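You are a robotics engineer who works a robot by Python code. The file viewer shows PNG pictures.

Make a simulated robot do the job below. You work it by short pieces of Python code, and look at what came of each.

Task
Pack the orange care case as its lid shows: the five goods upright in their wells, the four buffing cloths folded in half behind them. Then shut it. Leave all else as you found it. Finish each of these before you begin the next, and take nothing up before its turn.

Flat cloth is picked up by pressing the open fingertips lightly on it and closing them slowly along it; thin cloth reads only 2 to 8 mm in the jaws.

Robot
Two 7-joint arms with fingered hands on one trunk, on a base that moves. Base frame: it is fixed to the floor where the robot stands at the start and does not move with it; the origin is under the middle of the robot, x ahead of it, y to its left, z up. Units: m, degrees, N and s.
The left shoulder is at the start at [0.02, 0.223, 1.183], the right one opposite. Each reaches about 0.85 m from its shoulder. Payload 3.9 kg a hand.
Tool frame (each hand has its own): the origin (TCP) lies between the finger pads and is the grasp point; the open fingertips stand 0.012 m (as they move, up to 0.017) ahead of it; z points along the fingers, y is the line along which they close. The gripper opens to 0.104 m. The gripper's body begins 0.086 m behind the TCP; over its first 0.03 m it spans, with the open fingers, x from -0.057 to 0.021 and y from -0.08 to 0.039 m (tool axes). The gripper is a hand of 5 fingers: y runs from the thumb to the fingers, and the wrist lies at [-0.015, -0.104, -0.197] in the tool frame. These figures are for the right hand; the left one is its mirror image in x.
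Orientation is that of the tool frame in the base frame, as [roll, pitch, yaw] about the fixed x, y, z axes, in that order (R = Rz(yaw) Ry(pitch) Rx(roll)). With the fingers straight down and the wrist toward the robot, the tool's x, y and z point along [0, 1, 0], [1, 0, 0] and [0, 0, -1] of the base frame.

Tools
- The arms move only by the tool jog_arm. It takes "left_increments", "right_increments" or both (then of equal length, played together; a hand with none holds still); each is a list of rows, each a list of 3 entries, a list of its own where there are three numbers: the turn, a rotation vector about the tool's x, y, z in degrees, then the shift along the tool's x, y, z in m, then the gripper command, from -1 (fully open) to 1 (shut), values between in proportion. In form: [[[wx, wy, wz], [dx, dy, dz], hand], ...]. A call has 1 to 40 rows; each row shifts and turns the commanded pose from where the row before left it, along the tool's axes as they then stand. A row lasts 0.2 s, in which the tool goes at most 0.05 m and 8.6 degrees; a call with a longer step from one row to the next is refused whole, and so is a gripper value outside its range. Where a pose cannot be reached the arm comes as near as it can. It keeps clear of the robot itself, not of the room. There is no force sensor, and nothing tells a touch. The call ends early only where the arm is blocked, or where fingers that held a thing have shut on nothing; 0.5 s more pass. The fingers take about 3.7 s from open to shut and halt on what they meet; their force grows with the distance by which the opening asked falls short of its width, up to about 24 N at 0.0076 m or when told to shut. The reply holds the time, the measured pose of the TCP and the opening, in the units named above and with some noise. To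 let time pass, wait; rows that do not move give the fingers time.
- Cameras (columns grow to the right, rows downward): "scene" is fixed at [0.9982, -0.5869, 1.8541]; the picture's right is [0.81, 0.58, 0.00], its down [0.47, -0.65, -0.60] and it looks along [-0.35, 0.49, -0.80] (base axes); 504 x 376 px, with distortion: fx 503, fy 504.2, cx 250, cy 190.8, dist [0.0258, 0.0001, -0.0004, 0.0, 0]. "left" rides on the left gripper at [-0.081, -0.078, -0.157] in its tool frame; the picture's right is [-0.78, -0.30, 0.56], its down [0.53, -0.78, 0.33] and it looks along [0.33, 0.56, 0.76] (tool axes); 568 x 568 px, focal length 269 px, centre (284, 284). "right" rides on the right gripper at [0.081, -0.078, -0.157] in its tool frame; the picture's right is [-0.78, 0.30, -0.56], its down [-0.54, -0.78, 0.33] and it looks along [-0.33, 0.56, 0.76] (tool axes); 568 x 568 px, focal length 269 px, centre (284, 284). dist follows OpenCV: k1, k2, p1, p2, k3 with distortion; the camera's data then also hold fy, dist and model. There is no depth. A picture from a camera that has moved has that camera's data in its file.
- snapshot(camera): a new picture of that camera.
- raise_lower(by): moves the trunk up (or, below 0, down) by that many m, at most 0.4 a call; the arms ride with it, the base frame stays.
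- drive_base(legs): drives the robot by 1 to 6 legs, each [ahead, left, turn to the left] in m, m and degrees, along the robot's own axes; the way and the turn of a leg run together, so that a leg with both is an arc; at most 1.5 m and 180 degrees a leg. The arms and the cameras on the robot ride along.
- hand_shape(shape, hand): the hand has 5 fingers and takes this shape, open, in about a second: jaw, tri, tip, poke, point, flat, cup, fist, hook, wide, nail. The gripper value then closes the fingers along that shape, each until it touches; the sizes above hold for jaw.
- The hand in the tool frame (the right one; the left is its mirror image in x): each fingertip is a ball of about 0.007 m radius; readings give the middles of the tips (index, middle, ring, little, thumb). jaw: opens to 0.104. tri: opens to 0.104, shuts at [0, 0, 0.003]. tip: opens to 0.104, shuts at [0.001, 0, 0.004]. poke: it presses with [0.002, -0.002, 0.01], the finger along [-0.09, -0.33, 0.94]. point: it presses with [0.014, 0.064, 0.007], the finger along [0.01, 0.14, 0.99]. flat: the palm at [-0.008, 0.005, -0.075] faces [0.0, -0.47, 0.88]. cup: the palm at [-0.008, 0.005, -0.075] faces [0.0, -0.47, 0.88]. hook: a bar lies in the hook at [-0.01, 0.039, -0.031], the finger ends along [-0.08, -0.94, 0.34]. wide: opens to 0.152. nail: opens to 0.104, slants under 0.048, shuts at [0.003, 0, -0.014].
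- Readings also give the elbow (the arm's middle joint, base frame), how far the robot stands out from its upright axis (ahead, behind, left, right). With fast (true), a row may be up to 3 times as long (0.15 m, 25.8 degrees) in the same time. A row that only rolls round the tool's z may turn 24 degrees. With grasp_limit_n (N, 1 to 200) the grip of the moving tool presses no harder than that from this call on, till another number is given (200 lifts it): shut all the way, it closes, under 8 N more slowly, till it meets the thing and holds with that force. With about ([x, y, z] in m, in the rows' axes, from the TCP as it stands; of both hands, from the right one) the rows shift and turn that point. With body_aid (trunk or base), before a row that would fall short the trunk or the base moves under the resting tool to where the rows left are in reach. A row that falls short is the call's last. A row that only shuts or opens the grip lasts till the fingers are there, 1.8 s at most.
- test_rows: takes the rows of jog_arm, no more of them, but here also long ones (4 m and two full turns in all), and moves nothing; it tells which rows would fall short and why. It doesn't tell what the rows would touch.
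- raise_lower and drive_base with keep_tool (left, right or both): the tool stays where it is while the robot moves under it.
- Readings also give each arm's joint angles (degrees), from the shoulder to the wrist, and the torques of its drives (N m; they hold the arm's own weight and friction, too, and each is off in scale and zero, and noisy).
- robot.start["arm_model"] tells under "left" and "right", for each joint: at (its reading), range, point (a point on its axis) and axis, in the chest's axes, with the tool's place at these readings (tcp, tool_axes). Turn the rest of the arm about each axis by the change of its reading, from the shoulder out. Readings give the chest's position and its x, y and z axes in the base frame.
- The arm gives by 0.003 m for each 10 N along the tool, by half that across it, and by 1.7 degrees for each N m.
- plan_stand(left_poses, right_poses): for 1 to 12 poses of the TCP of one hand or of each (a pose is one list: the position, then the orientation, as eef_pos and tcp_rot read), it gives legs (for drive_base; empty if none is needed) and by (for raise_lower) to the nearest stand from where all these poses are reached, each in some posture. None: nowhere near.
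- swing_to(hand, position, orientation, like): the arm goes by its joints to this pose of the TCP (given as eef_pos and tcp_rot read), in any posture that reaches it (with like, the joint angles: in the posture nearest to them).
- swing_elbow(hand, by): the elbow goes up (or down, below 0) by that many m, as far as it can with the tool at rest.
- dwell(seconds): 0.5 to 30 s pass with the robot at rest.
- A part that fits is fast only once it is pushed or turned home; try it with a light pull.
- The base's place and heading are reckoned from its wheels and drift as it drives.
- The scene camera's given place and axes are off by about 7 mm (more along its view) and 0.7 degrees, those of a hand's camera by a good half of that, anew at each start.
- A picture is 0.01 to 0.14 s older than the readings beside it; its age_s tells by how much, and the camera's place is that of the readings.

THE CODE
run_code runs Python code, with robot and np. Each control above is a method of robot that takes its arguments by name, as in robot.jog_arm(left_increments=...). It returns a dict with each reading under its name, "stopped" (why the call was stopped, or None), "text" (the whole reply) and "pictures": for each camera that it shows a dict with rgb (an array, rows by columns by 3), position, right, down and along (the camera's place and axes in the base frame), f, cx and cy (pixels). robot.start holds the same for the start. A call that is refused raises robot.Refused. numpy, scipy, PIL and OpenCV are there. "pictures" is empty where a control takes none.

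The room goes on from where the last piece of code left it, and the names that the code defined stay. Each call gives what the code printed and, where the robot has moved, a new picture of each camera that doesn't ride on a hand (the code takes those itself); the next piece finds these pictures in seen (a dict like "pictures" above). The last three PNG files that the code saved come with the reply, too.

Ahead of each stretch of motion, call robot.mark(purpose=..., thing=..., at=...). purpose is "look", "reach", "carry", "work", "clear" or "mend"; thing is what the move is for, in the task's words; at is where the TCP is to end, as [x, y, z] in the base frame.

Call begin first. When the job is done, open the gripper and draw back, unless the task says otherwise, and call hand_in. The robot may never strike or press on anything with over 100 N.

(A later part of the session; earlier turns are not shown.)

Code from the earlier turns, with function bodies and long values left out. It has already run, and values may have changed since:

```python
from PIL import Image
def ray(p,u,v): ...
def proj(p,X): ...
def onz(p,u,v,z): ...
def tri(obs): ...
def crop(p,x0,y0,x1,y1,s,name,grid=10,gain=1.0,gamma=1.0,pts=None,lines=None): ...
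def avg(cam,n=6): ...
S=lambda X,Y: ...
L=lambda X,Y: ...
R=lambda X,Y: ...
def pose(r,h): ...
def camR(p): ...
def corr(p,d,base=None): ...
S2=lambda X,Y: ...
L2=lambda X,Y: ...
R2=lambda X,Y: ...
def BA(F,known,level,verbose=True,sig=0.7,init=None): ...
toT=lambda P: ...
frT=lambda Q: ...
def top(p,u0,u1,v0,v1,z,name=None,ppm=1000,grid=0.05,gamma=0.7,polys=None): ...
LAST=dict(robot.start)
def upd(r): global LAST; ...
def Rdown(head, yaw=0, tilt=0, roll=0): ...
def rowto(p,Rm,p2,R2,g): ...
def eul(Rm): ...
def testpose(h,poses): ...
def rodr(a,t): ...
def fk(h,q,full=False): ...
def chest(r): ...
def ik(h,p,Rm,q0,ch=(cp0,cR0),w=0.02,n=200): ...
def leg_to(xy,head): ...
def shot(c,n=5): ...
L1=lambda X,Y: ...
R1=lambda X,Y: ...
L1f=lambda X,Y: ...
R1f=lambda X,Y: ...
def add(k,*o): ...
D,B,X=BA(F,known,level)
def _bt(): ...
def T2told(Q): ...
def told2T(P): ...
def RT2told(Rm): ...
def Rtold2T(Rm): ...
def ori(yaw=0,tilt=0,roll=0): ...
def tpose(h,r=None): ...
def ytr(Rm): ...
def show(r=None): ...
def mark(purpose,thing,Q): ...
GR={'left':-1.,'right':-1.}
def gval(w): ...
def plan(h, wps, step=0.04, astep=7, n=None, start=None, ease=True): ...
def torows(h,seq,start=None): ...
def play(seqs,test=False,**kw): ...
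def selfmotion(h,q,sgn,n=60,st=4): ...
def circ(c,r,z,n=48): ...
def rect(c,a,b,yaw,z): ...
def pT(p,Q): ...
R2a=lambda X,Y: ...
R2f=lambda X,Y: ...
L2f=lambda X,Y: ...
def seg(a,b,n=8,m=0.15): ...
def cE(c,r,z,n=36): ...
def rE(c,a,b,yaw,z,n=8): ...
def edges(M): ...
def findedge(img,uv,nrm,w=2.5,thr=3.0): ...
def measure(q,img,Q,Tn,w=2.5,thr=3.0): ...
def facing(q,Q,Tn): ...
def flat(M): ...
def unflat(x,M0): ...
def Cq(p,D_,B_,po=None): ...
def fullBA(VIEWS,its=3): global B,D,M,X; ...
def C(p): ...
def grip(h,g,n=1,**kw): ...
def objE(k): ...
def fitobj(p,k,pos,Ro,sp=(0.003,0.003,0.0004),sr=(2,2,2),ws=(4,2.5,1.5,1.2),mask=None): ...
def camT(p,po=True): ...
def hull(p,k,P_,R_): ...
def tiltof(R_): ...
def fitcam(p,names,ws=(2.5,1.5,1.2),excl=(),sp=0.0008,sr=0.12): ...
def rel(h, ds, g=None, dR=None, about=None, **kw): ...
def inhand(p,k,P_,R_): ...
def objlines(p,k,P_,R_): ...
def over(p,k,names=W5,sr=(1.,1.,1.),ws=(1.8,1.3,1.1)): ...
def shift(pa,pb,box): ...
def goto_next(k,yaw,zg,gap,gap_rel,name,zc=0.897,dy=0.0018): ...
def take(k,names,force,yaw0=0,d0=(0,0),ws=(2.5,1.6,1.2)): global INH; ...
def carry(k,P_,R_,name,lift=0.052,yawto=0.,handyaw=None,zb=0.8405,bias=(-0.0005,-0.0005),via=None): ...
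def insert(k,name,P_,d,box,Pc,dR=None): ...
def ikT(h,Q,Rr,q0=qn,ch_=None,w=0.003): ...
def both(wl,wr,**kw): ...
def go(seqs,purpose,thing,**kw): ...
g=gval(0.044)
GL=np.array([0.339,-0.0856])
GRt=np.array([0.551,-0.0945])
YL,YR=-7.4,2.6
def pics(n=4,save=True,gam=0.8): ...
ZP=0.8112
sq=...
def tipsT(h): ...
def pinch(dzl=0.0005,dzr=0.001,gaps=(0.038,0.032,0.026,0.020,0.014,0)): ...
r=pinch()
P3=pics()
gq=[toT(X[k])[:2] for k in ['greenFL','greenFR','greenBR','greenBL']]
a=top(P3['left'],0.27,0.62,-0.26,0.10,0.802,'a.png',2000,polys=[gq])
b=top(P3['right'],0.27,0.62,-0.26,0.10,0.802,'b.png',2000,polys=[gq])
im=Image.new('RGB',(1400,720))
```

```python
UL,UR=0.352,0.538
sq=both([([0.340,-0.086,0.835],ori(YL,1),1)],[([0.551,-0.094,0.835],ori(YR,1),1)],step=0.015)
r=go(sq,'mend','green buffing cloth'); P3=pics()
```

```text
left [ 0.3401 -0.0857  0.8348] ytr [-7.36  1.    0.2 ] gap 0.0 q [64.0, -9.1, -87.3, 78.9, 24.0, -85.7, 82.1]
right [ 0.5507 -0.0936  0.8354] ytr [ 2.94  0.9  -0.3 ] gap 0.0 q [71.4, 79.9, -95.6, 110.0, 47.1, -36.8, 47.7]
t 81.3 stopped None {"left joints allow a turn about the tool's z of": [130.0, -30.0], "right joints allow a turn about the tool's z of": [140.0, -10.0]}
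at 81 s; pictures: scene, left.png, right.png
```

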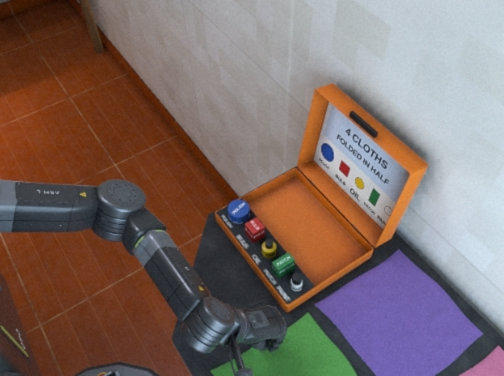

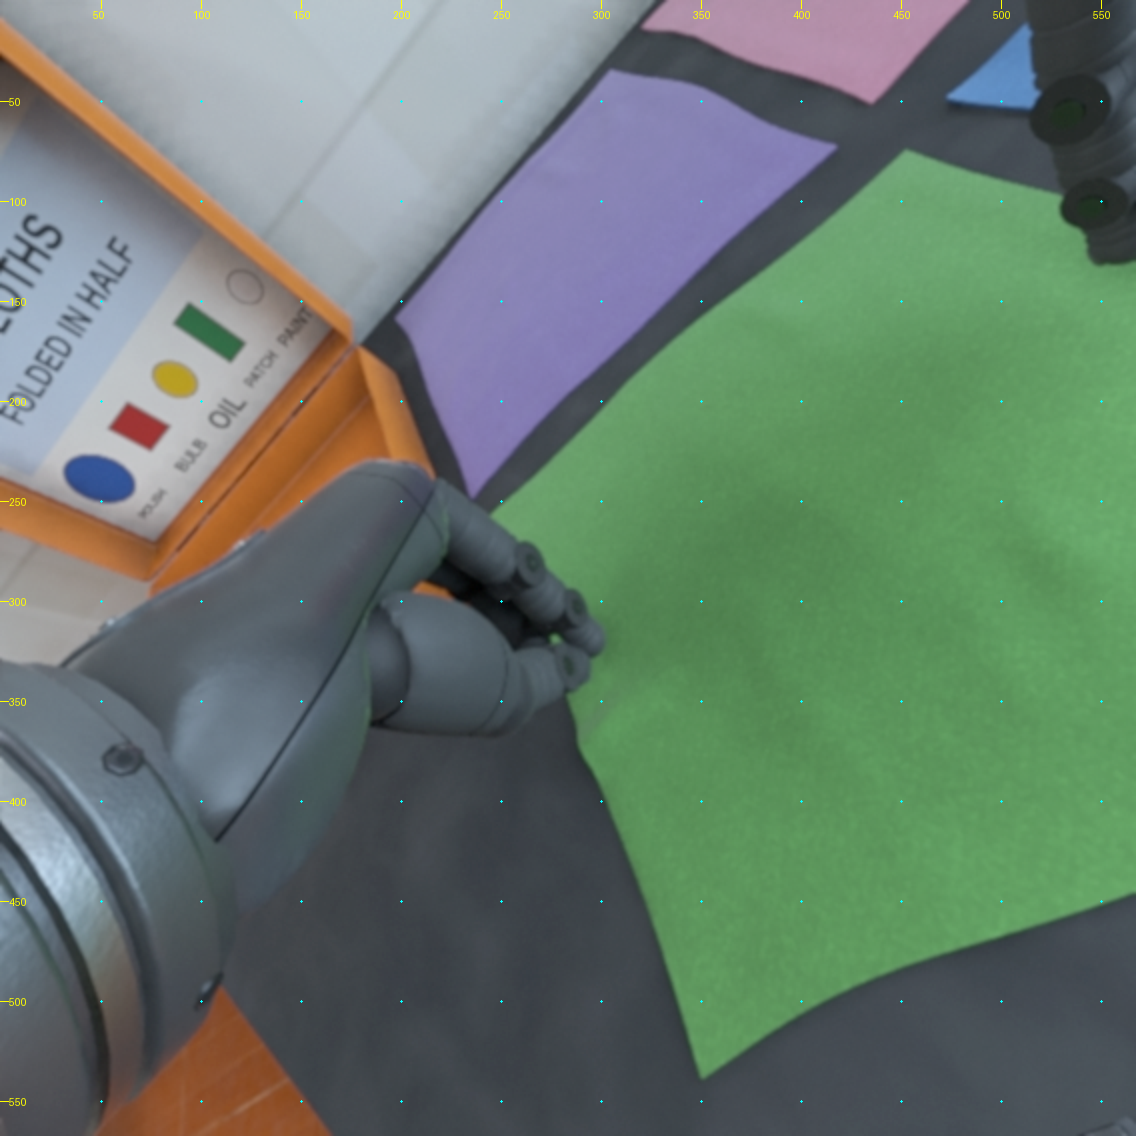

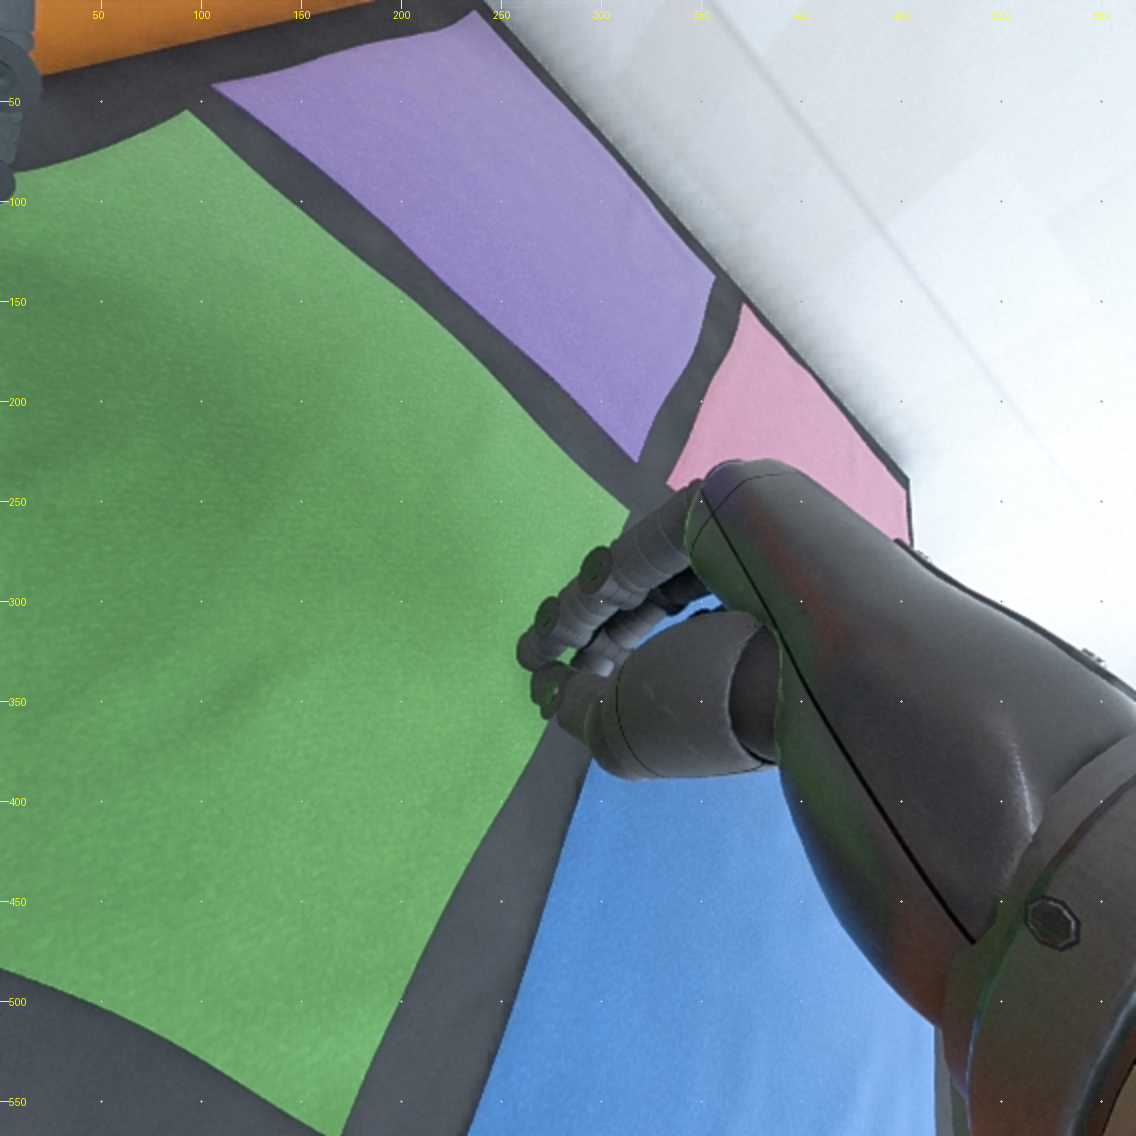

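```python
mark('mend','green buffing cloth',[0.538,-0.0945,0.812])
r=upd(robot.hand_shape(shape='jaw',hand='left')); r=upd(robot.hand_shape(shape='jaw',hand='right')); GR['left']=GR['right']=-1.
show()
g=gval(0.082); GL=np.array([0.352,-0.0862]); GRt=np.array([0.538,-0.094]); YL,YR=-11.4,6.6
sq={}
for h,G_,Y in [('left',GL,YL),('right',GRt,YR)]:
    sq[h]=plan(h,[([*G_,0.826],ori(Y,0.8),g)],n=4)+[(np.array([*G_,z]),ori(Y,0.8),g) for z in (0.818,0.813,0.810)]
r=go(sq,'mend','green buffing cloth')
print(r['left_joint torques'],r['right_joint torques'],sep='\n'); print(tipsT('left'),tipsT('right'))
def closeups(P,name='a.png',box=(190,230,380,440),s=4):
    x0,y0,x1,y1=box
    crop(P['left'],568-x1,y0,568-x0,y1,s,'t1.png',gamma=0.7,grid=20); crop(P['right'],x0,y0,x1,y1,s,'t2.png',gamma=0.7,grid=20)
    a,b=Image.open('t1.png'),Image.open('t2.png'); im=Image.new('RGB',(a.width*2,a.height)); im.paste(a,(0,0)); im.paste(b,(a.width,0))
    import os; os.remove('t1.png'); os.remove('t2.png'); im.save(name)
P3=pics(save=False); closeups(P3)
```

```text
left [ 0.34   -0.0856  0.8348] ytr [-7.36  1.    0.2 ] gap 0.099 q [64.0, -9.1, -87.3, 78.8, 24.0, -85.6, 82.1]
right [ 0.5507 -0.0937  0.8351] ytr [ 2.94  0.9  -0.3 ] gap 0.0969 q [71.4, 79.9, -95.6, 110.0, 47.2, -36.8, 47.7]
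t 83.2 stopped None {}
left [ 0.353  -0.0856  0.8118] ytr [-11.46   0.9   -0.2 ] gap 0.0847 q [62.2, -10.1, -88.6, 74.9, 23.0, -79.6, 79.2]
right [ 0.5379 -0.094   0.8109] ytr [6.34 1.   0.2 ] gap 0.0798 q [68.5, 77.5, -96.4, 108.0, 44.8, -32.7, 47.4]
t 85.2 stopped None {"left joints allow a turn about the tool's z of": [120.0, -30.0], "right joints allow a turn about the tool's z of": [150.0, -10.0]}
[11.05, -4.95, 5.58, 2.99, -0.08, -0.22, -0.32]
[9.14, 4.5, 6.65, 0.5, -0.21, 0.39, 0.02]
[[ 0.3686 -0.0387  0.807 ]
 [ 0.3521 -0.036   0.8089]
 [ 0.3357 -0.0321  0.8125]
 [ 0.3211 -0.033   0.8275]
 [ 0.3438 -0.1317  0.8087]] [[ 0.526  -0.0467  0.8075]
 [ 0.5442 -0.0455  0.8085]
 [ 0.5606 -0.0422  0.8116]
 [ 0.5753 -0.0409  0.8271]
 [ 0.543  -0.1425  0.8073]]
at 85 s; pictures: scene, a.png
```

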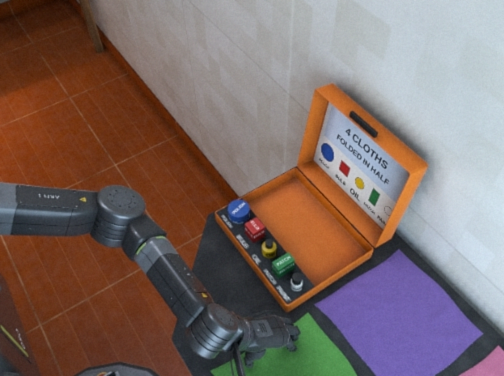

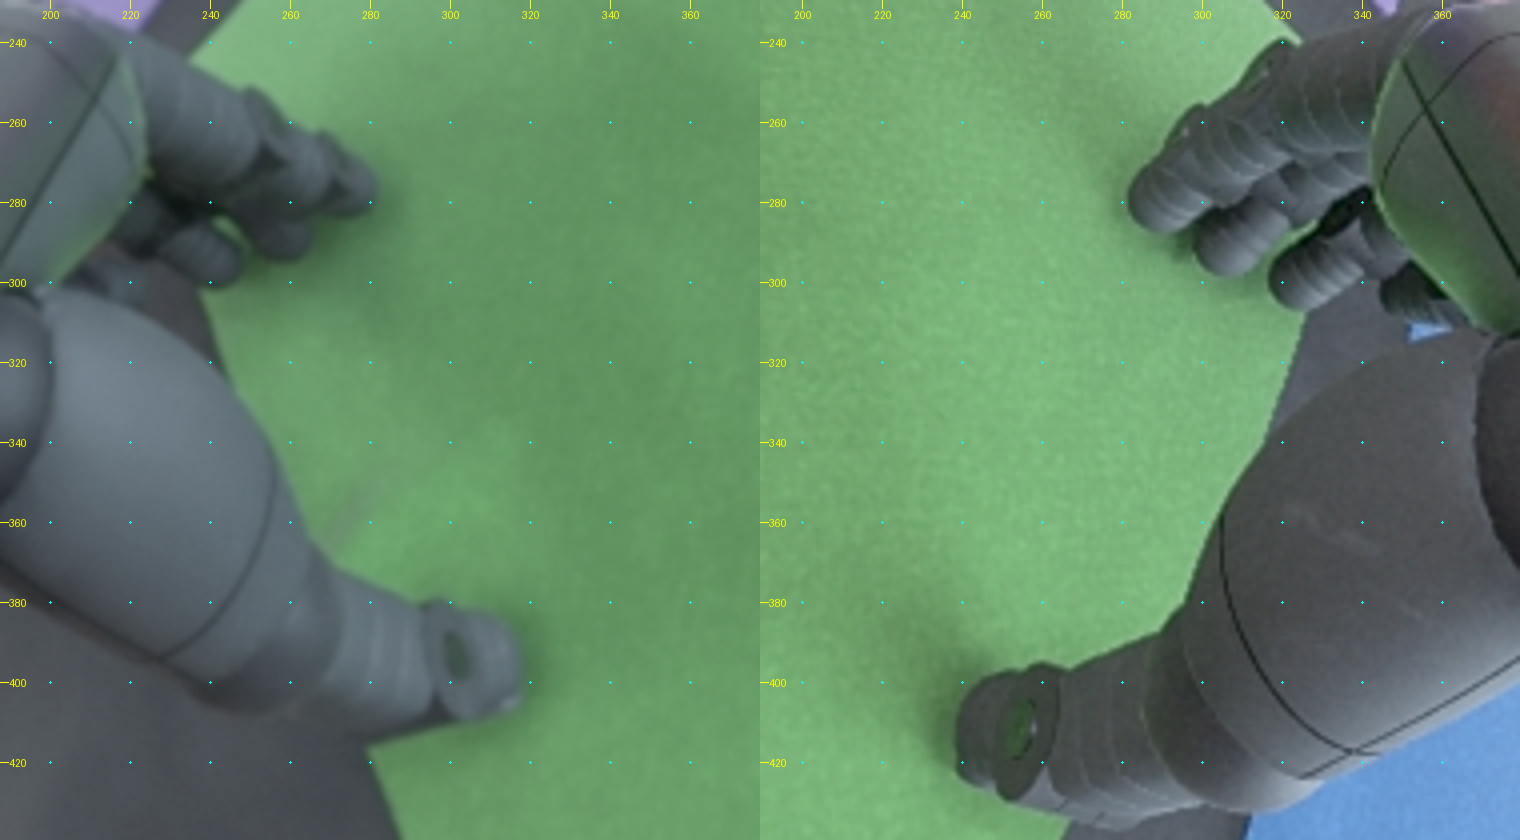

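```python
def jrows(dl,dr,gaps,**kw):
    rows=lambda dz:[[[0,0,0],[0,0,dz if i==0 else 0],gval(w)] for i,w in enumerate(gaps)]
    r=upd(robot.jog_arm(left_increments=rows(dl),right_increments=rows(dr),**kw)); GR['left']=GR['right']=gval(gaps[-1]); show()
    print(r['left_joint torques'],r['right_joint torques'],sep='\n'); print(tipsT('left'),tipsT('right')); return r
mark('work','green buffing cloth',tpose('right')[0])
r=jrows(0.0005,0.0015,(0.082,0.072,0.062,0.052)); P3=pics(save=False); closeups(P3)
```

```text
left [ 0.3532 -0.0848  0.812 ] ytr [-11.46   0.9   -0.1 ] gap 0.0696 q [62.3, -10.2, -88.6, 74.8, 23.1, -79.6, 79.0]
right [ 0.537  -0.092   0.8112] ytr [6.34 1.   0.2 ] gap 0.0668 q [68.6, 77.2, -96.3, 107.7, 45.1, -32.9, 47.2]
t 87.4 stopped stopped in row 3 (right hand): the held thing left the tool; the commanded pose is now the measured one {"left joints allow a turn about the tool's z of": [120.0, -20.0], "right joints allow a turn about the tool's z of": [150.0, -10.0], 'stopped in row 3 (right hand)': 'the held thing left the tool; the commanded pose is now the measured one'}
[12.77, -4.28, 6.51, 3.74, -0.41, -0.07, -0.26]
[8.5, 5.56, 6.88, 0.66, -0.37, 0.27, 0.06]
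[[ 0.3664 -0.0486  0.8086]
 [ 0.3501 -0.0448  0.8095]
 [ 0.3337 -0.0413  0.8119]
 [ 0.3192 -0.0372  0.8255]
 [ 0.3432 -0.1328  0.8094]] [[ 0.5269 -0.0548  0.8084]
 [ 0.5439 -0.053   0.8077]
 [ 0.5606 -0.0503  0.8115]
 [ 0.5747 -0.0482  0.8233]
 [ 0.5419 -0.1381  0.807 ]]
at 87 s; pictures: scene, a.png
```

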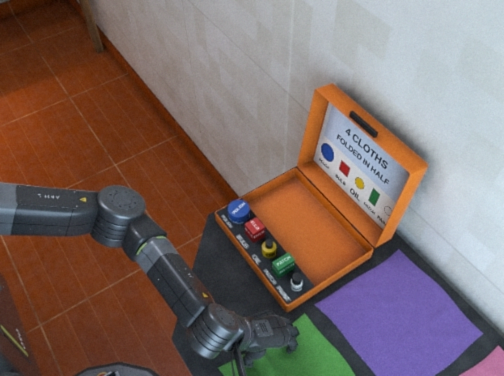

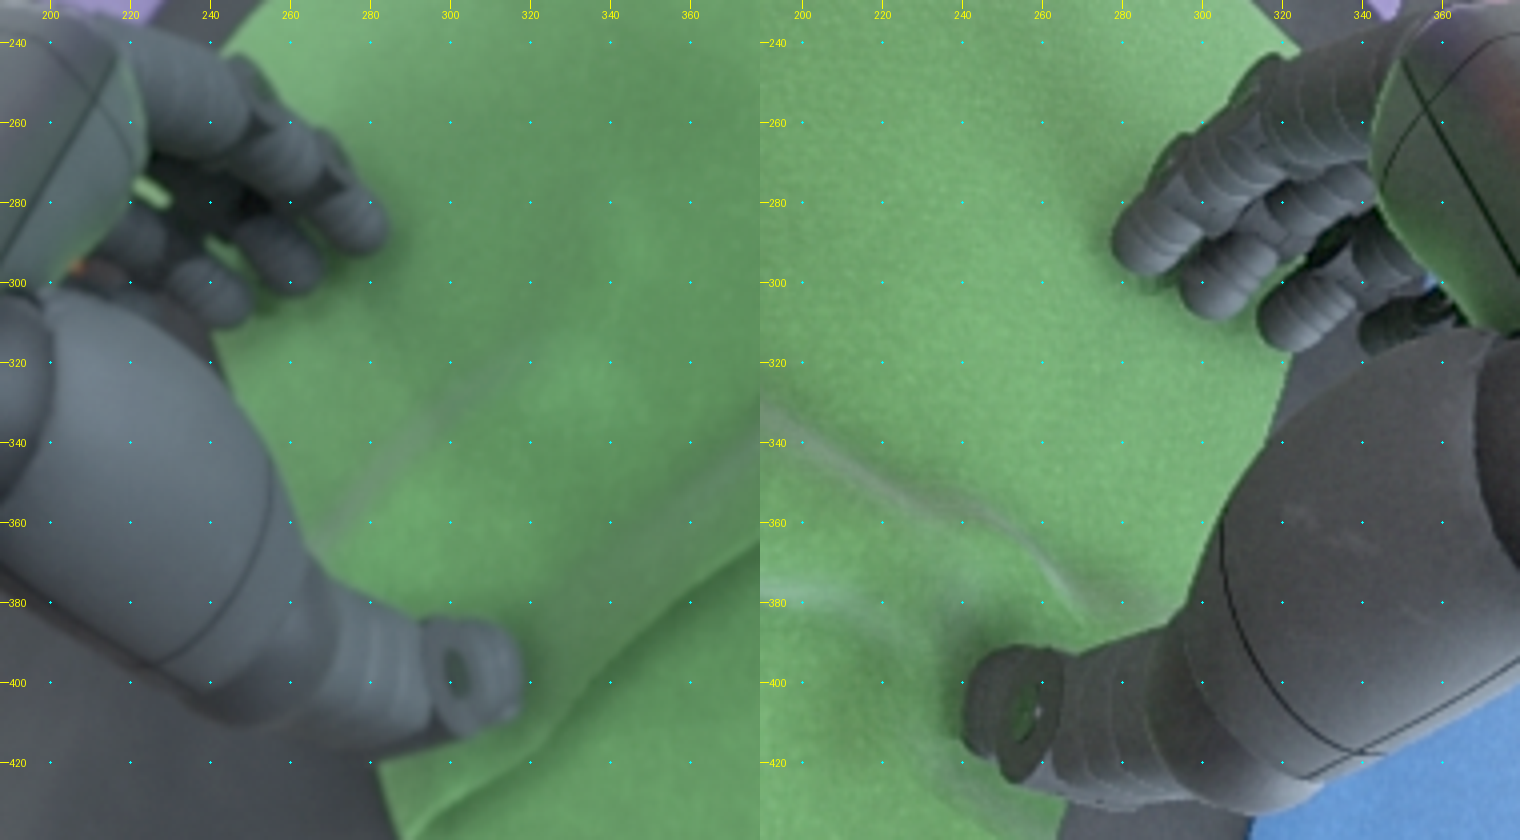

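```python
def tops(P,box=(0.27,0.62,-0.26,0.10),z=0.802,name='a.png',polys=None,ppm=2000):
    a=top(P['left'],*box,z,name,ppm,polys=polys); b=top(P['right'],*box,z,name,ppm,polys=polys)
    im=Image.new('RGB',(a.width*2,a.height)); im.paste(a,(0,0)); im.paste(b,(a.width,0)); im.save(name)
tops(P3,polys=[gq])
for c in P3: crop(P3[c],0,0,568,568,2,c+'.png',grid=50,gamma=0.8)
```

```text
at 87 s; pictures: a.png, left.png, right.png
```

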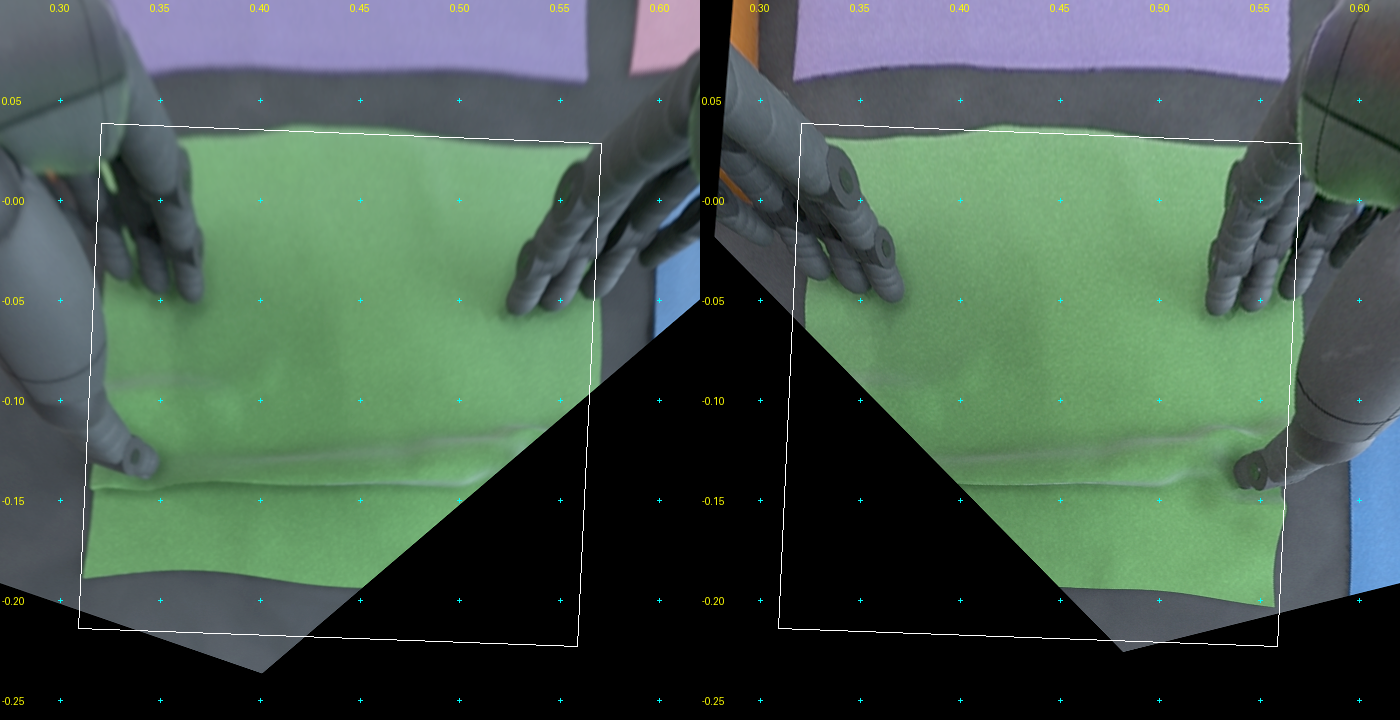

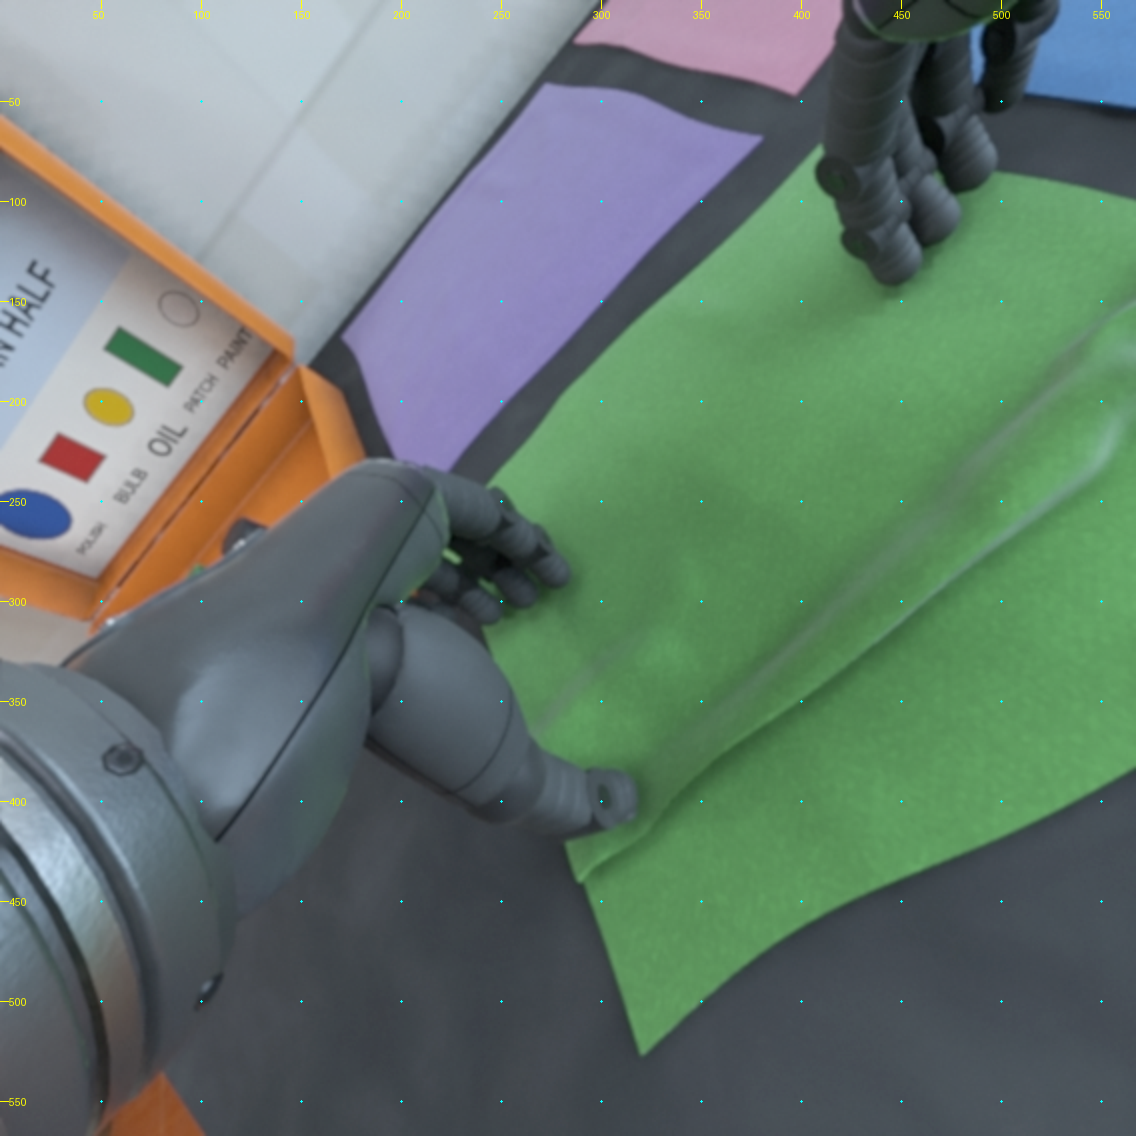

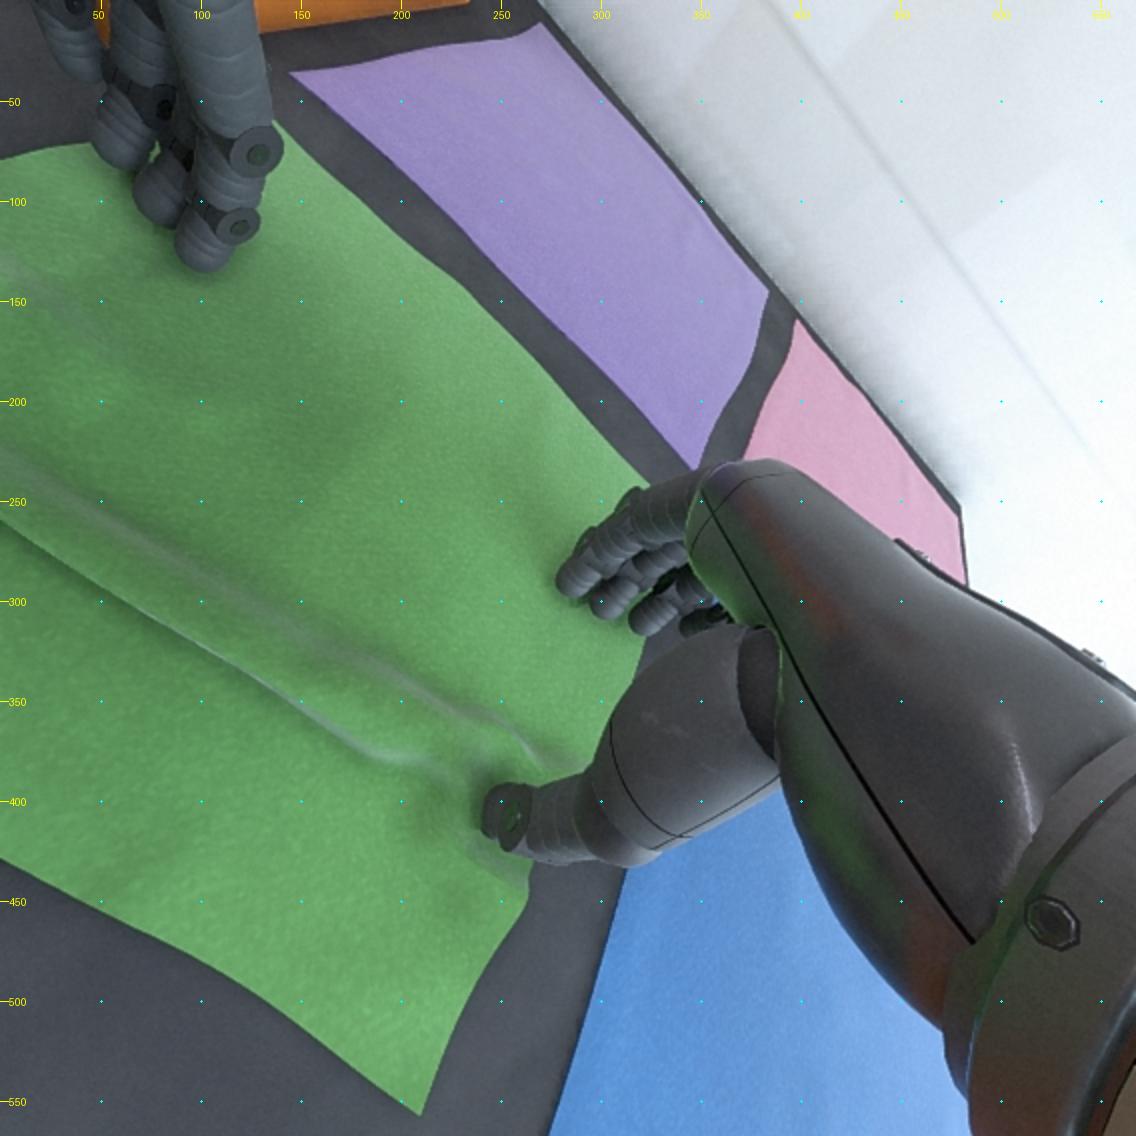

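```python
rows=[[[0,0,0],[0,0,0.0012],gval(0.067)],[[0,0,0],[0,0,0],1],[[0,0,0],[0,0,0],1]]
r=upd(robot.jog_arm(left_increments=rows,right_increments=rows)); GR['left']=GR['right']=1.; show()
print(r['left_joint torques'],r['right_joint torques'],sep='\n'); print(tipsT('left'),tipsT('right'))
P3=pics(); tops(P3,polys=[gq],name='a.png')
```

```text
left [ 0.3532 -0.0858  0.813 ] ytr [-11.56   1.    -0.2 ] gap 0.0 q [62.2, -10.2, -88.6, 74.9, 23.0, -79.6, 79.1]
right [ 0.5363 -0.0929  0.8113] ytr [6.44 1.1  0.2 ] gap 0.0 q [68.4, 77.2, -96.3, 107.8, 44.8, -32.8, 47.4]
t 91.1 stopped None {"left joints allow a turn about the tool's z of": [120.0, -20.0], "right joints allow a turn about the tool's z of": [150.0, -10.0]}
[11.96, -3.18, 5.62, 2.06, -0.31, -0.19, -0.34]
[8.64, 5.23, 6.19, 0.14, -0.4, 0.25, 0.03]
[[ 0.3606 -0.0819  0.8088]
 [ 0.3436 -0.0804  0.8087]
 [ 0.3257 -0.0818  0.8122]
 [ 0.3115 -0.0753  0.8248]
 [ 0.3519 -0.0936  0.8079]] [[ 0.5307 -0.095   0.8087]
 [ 0.5462 -0.0935  0.8078]
 [ 0.5647 -0.0905  0.8106]
 [ 0.5792 -0.0865  0.8229]
 [ 0.5374 -0.1067  0.8098]]
at 91 s; pictures: scene, left.png, right.png, a.png
```

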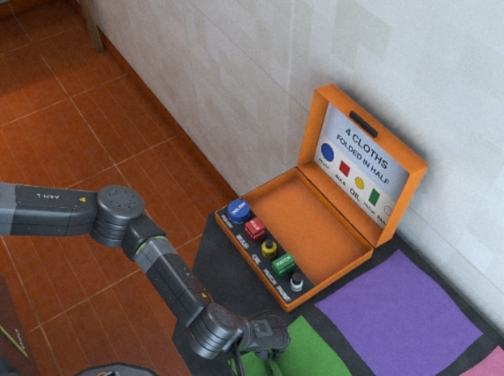

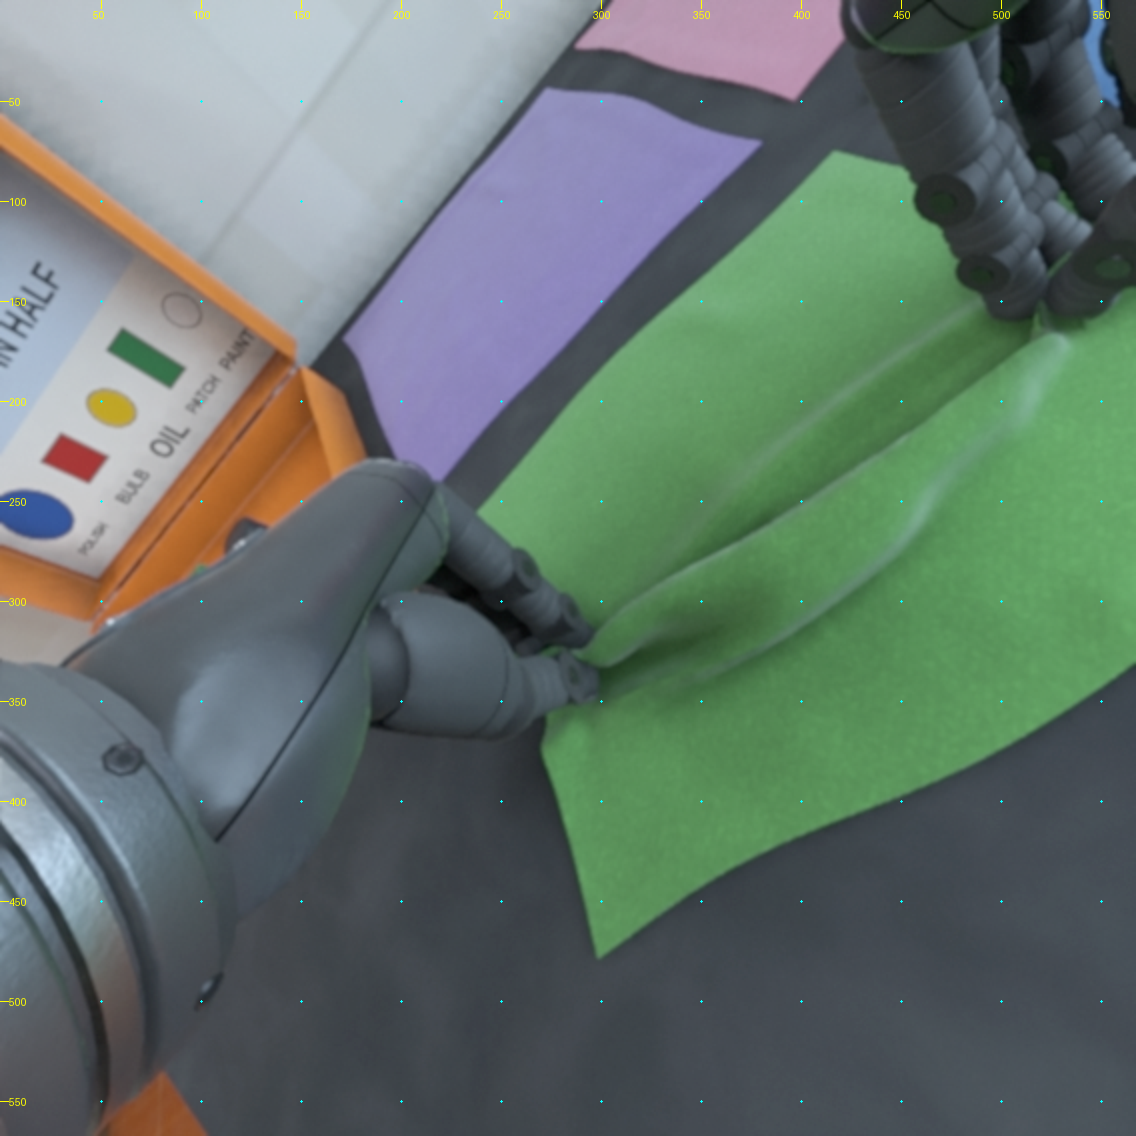

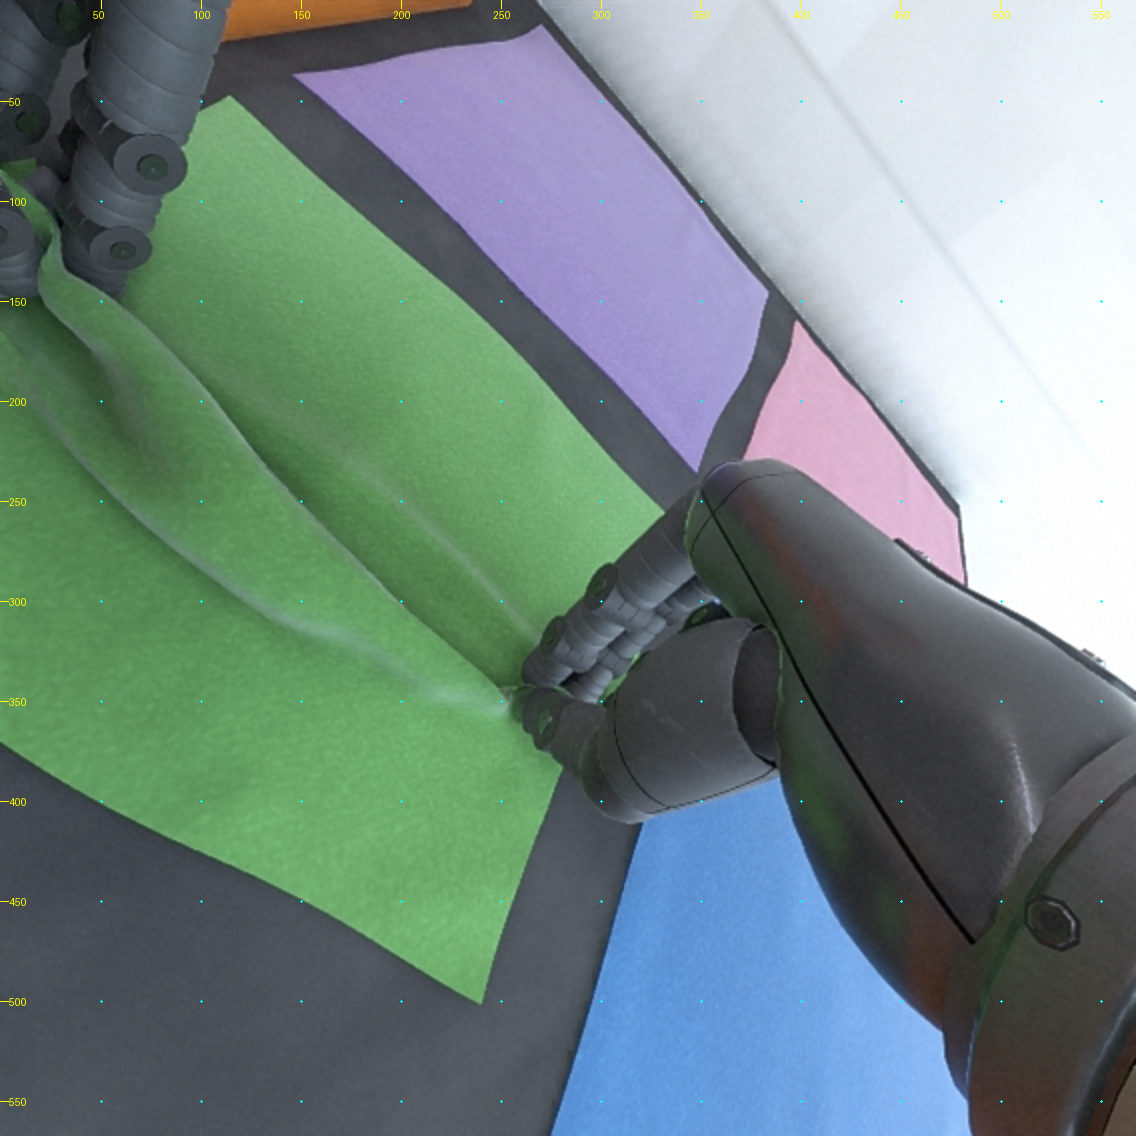

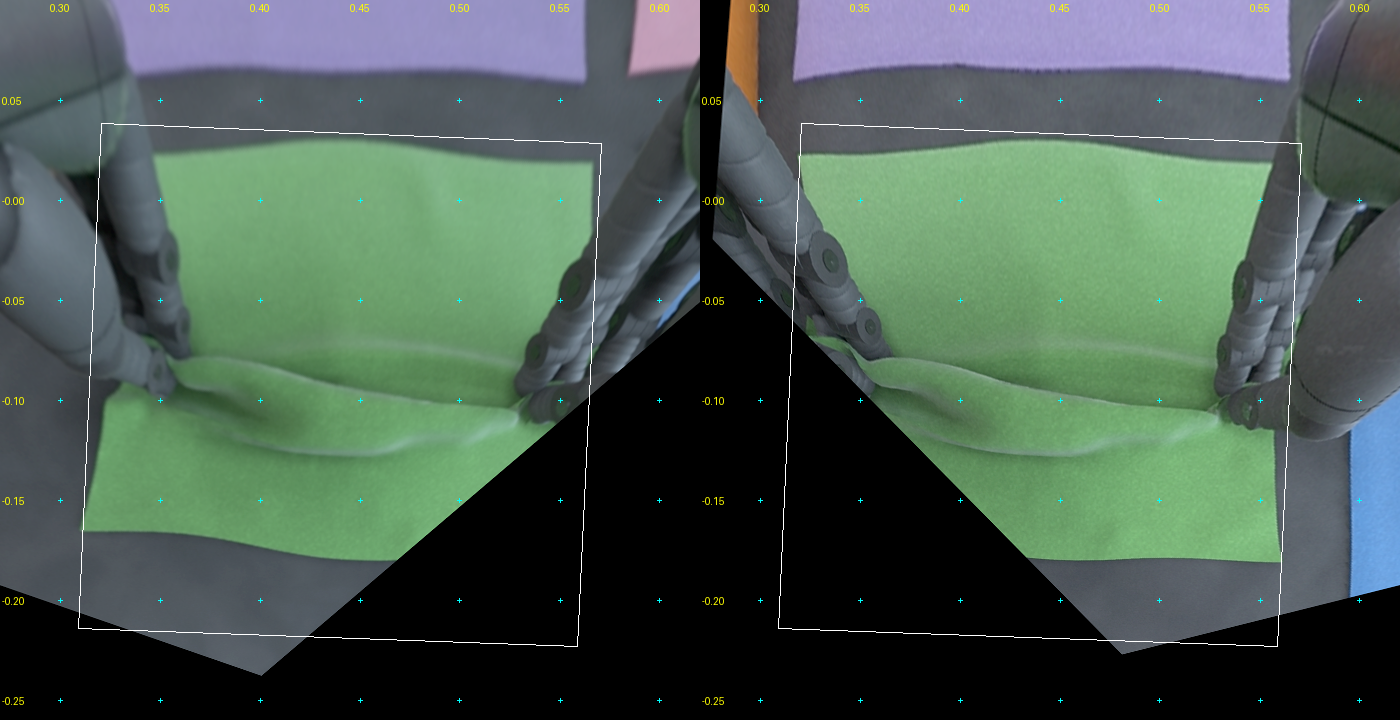

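```python
pl,Rl=tpose('left'); pr,Rr=tpose('right')
wl=[(pl+[0,0,0.03],Rl,1),(np.array([0.325,-0.085,0.92]),ori(-10,6),1),(np.array([0.285,-0.085,0.985]),ori(-9,12),1)]
wr=[(pr+[0,0,0.03],Rr,1),(np.array([0.510,-0.090,0.92]),ori(7,6),1),(np.array([0.471,-0.085,0.985]),ori(9,12),1)]
sq=both(wl,wr,step=0.016)
r=go(sq,'carry','green buffing cloth'); P4=pics()
```

```text
left [ 0.2846 -0.0845  0.9836] ytr [-8.86 12.    0.1 ] gap 0.0 q [80.4, 1.5, -84.7, 103.9, 30.5, -97.9, 86.9]
right [ 0.4716 -0.0842  0.9837] ytr [ 9.04 12.    0.1 ] gap 0.0 q [80.7, 82.6, -83.7, 127.1, 51.9, -48.8, 47.9]
t 94.6 stopped None {"left joints allow a turn about the tool's z of": [200.0, -90.0], "right joints allow a turn about the tool's z of": [120.0, -210.0]}
at 95 s; pictures: scene, left.png, right.png
```

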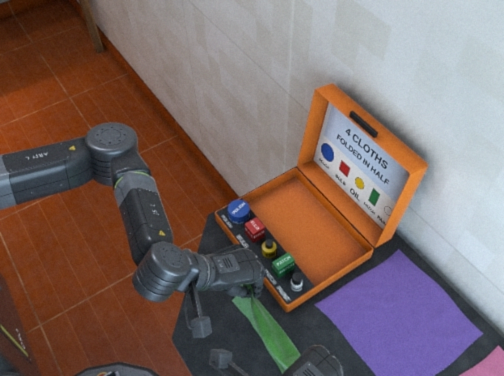

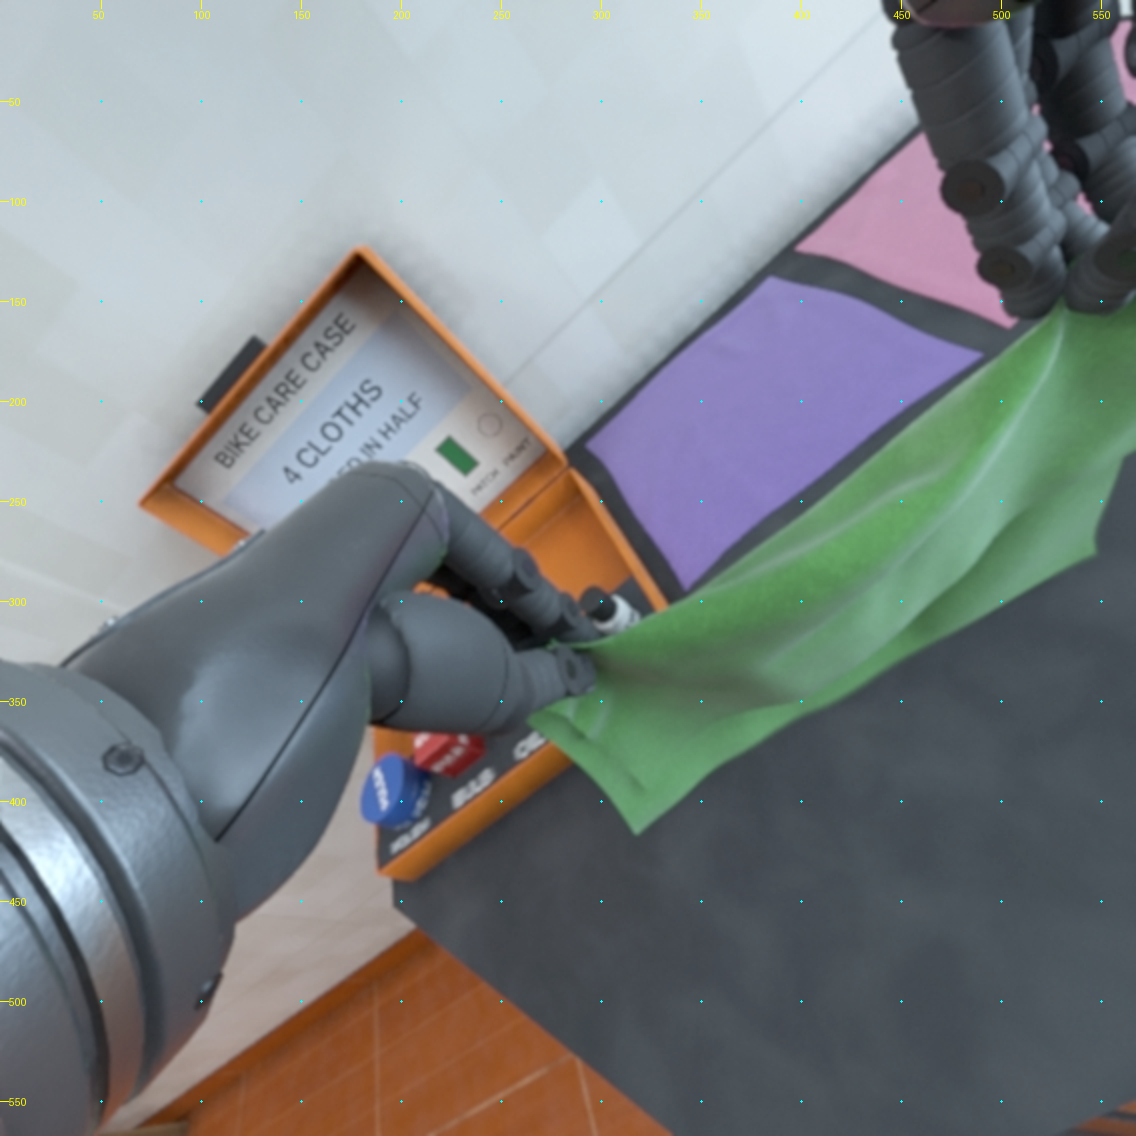

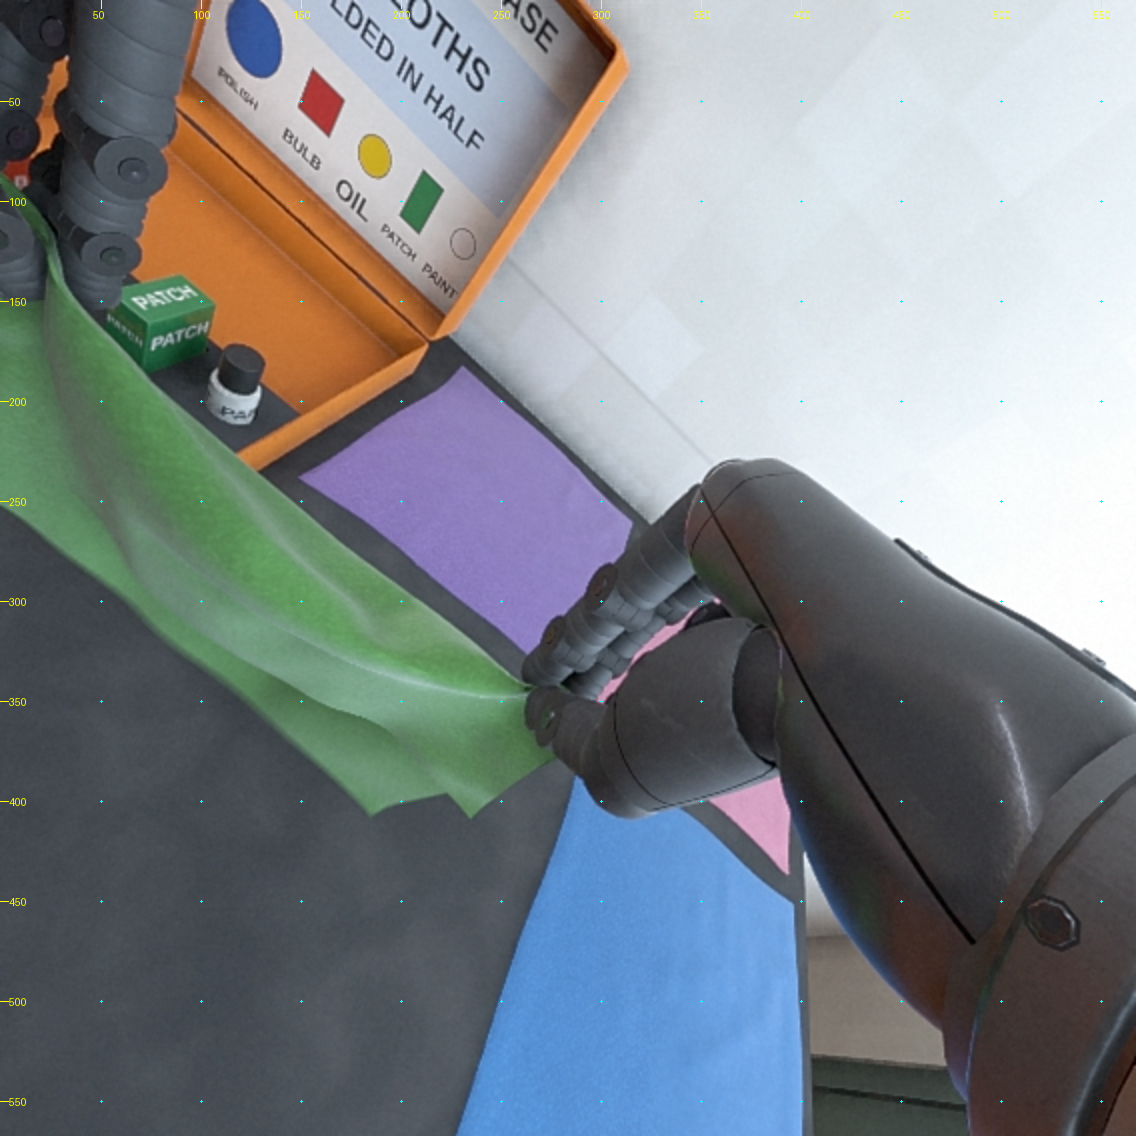

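```python
P4['scene']=shot('scene',6)
crop(P4['scene'],200,270,340,376,9,'a.png',gamma=0.7)
crop(P4['left'],250,120,568,440,4,'b.png',gamma=1.0,grid=20)
crop(P4['right'],0,110,320,430,4,'c.png',gamma=1.0,grid=20)
def triT(*obs):
    Xx,e=tri([(C(p),u,v) for p,u,v in obs]); return toT(Xx),e
print(triT((P4['right'],185.5,407),(P4['left'],548,276)))
print(triT((P4['right'],224,396.5),(P4['left'],562,227)))
```

```text
(array([ 0.4745, -0.1002,  0.8369]), [array([ 1.1, -2.8]), array([3.6, 1.5])])
(array([ 0.4883, -0.095 ,  0.888 ]), [array([ 0.5, -1.1]), array([1.5, 0.6])])
at 97 s; pictures: a.png, b.png, c.png
```

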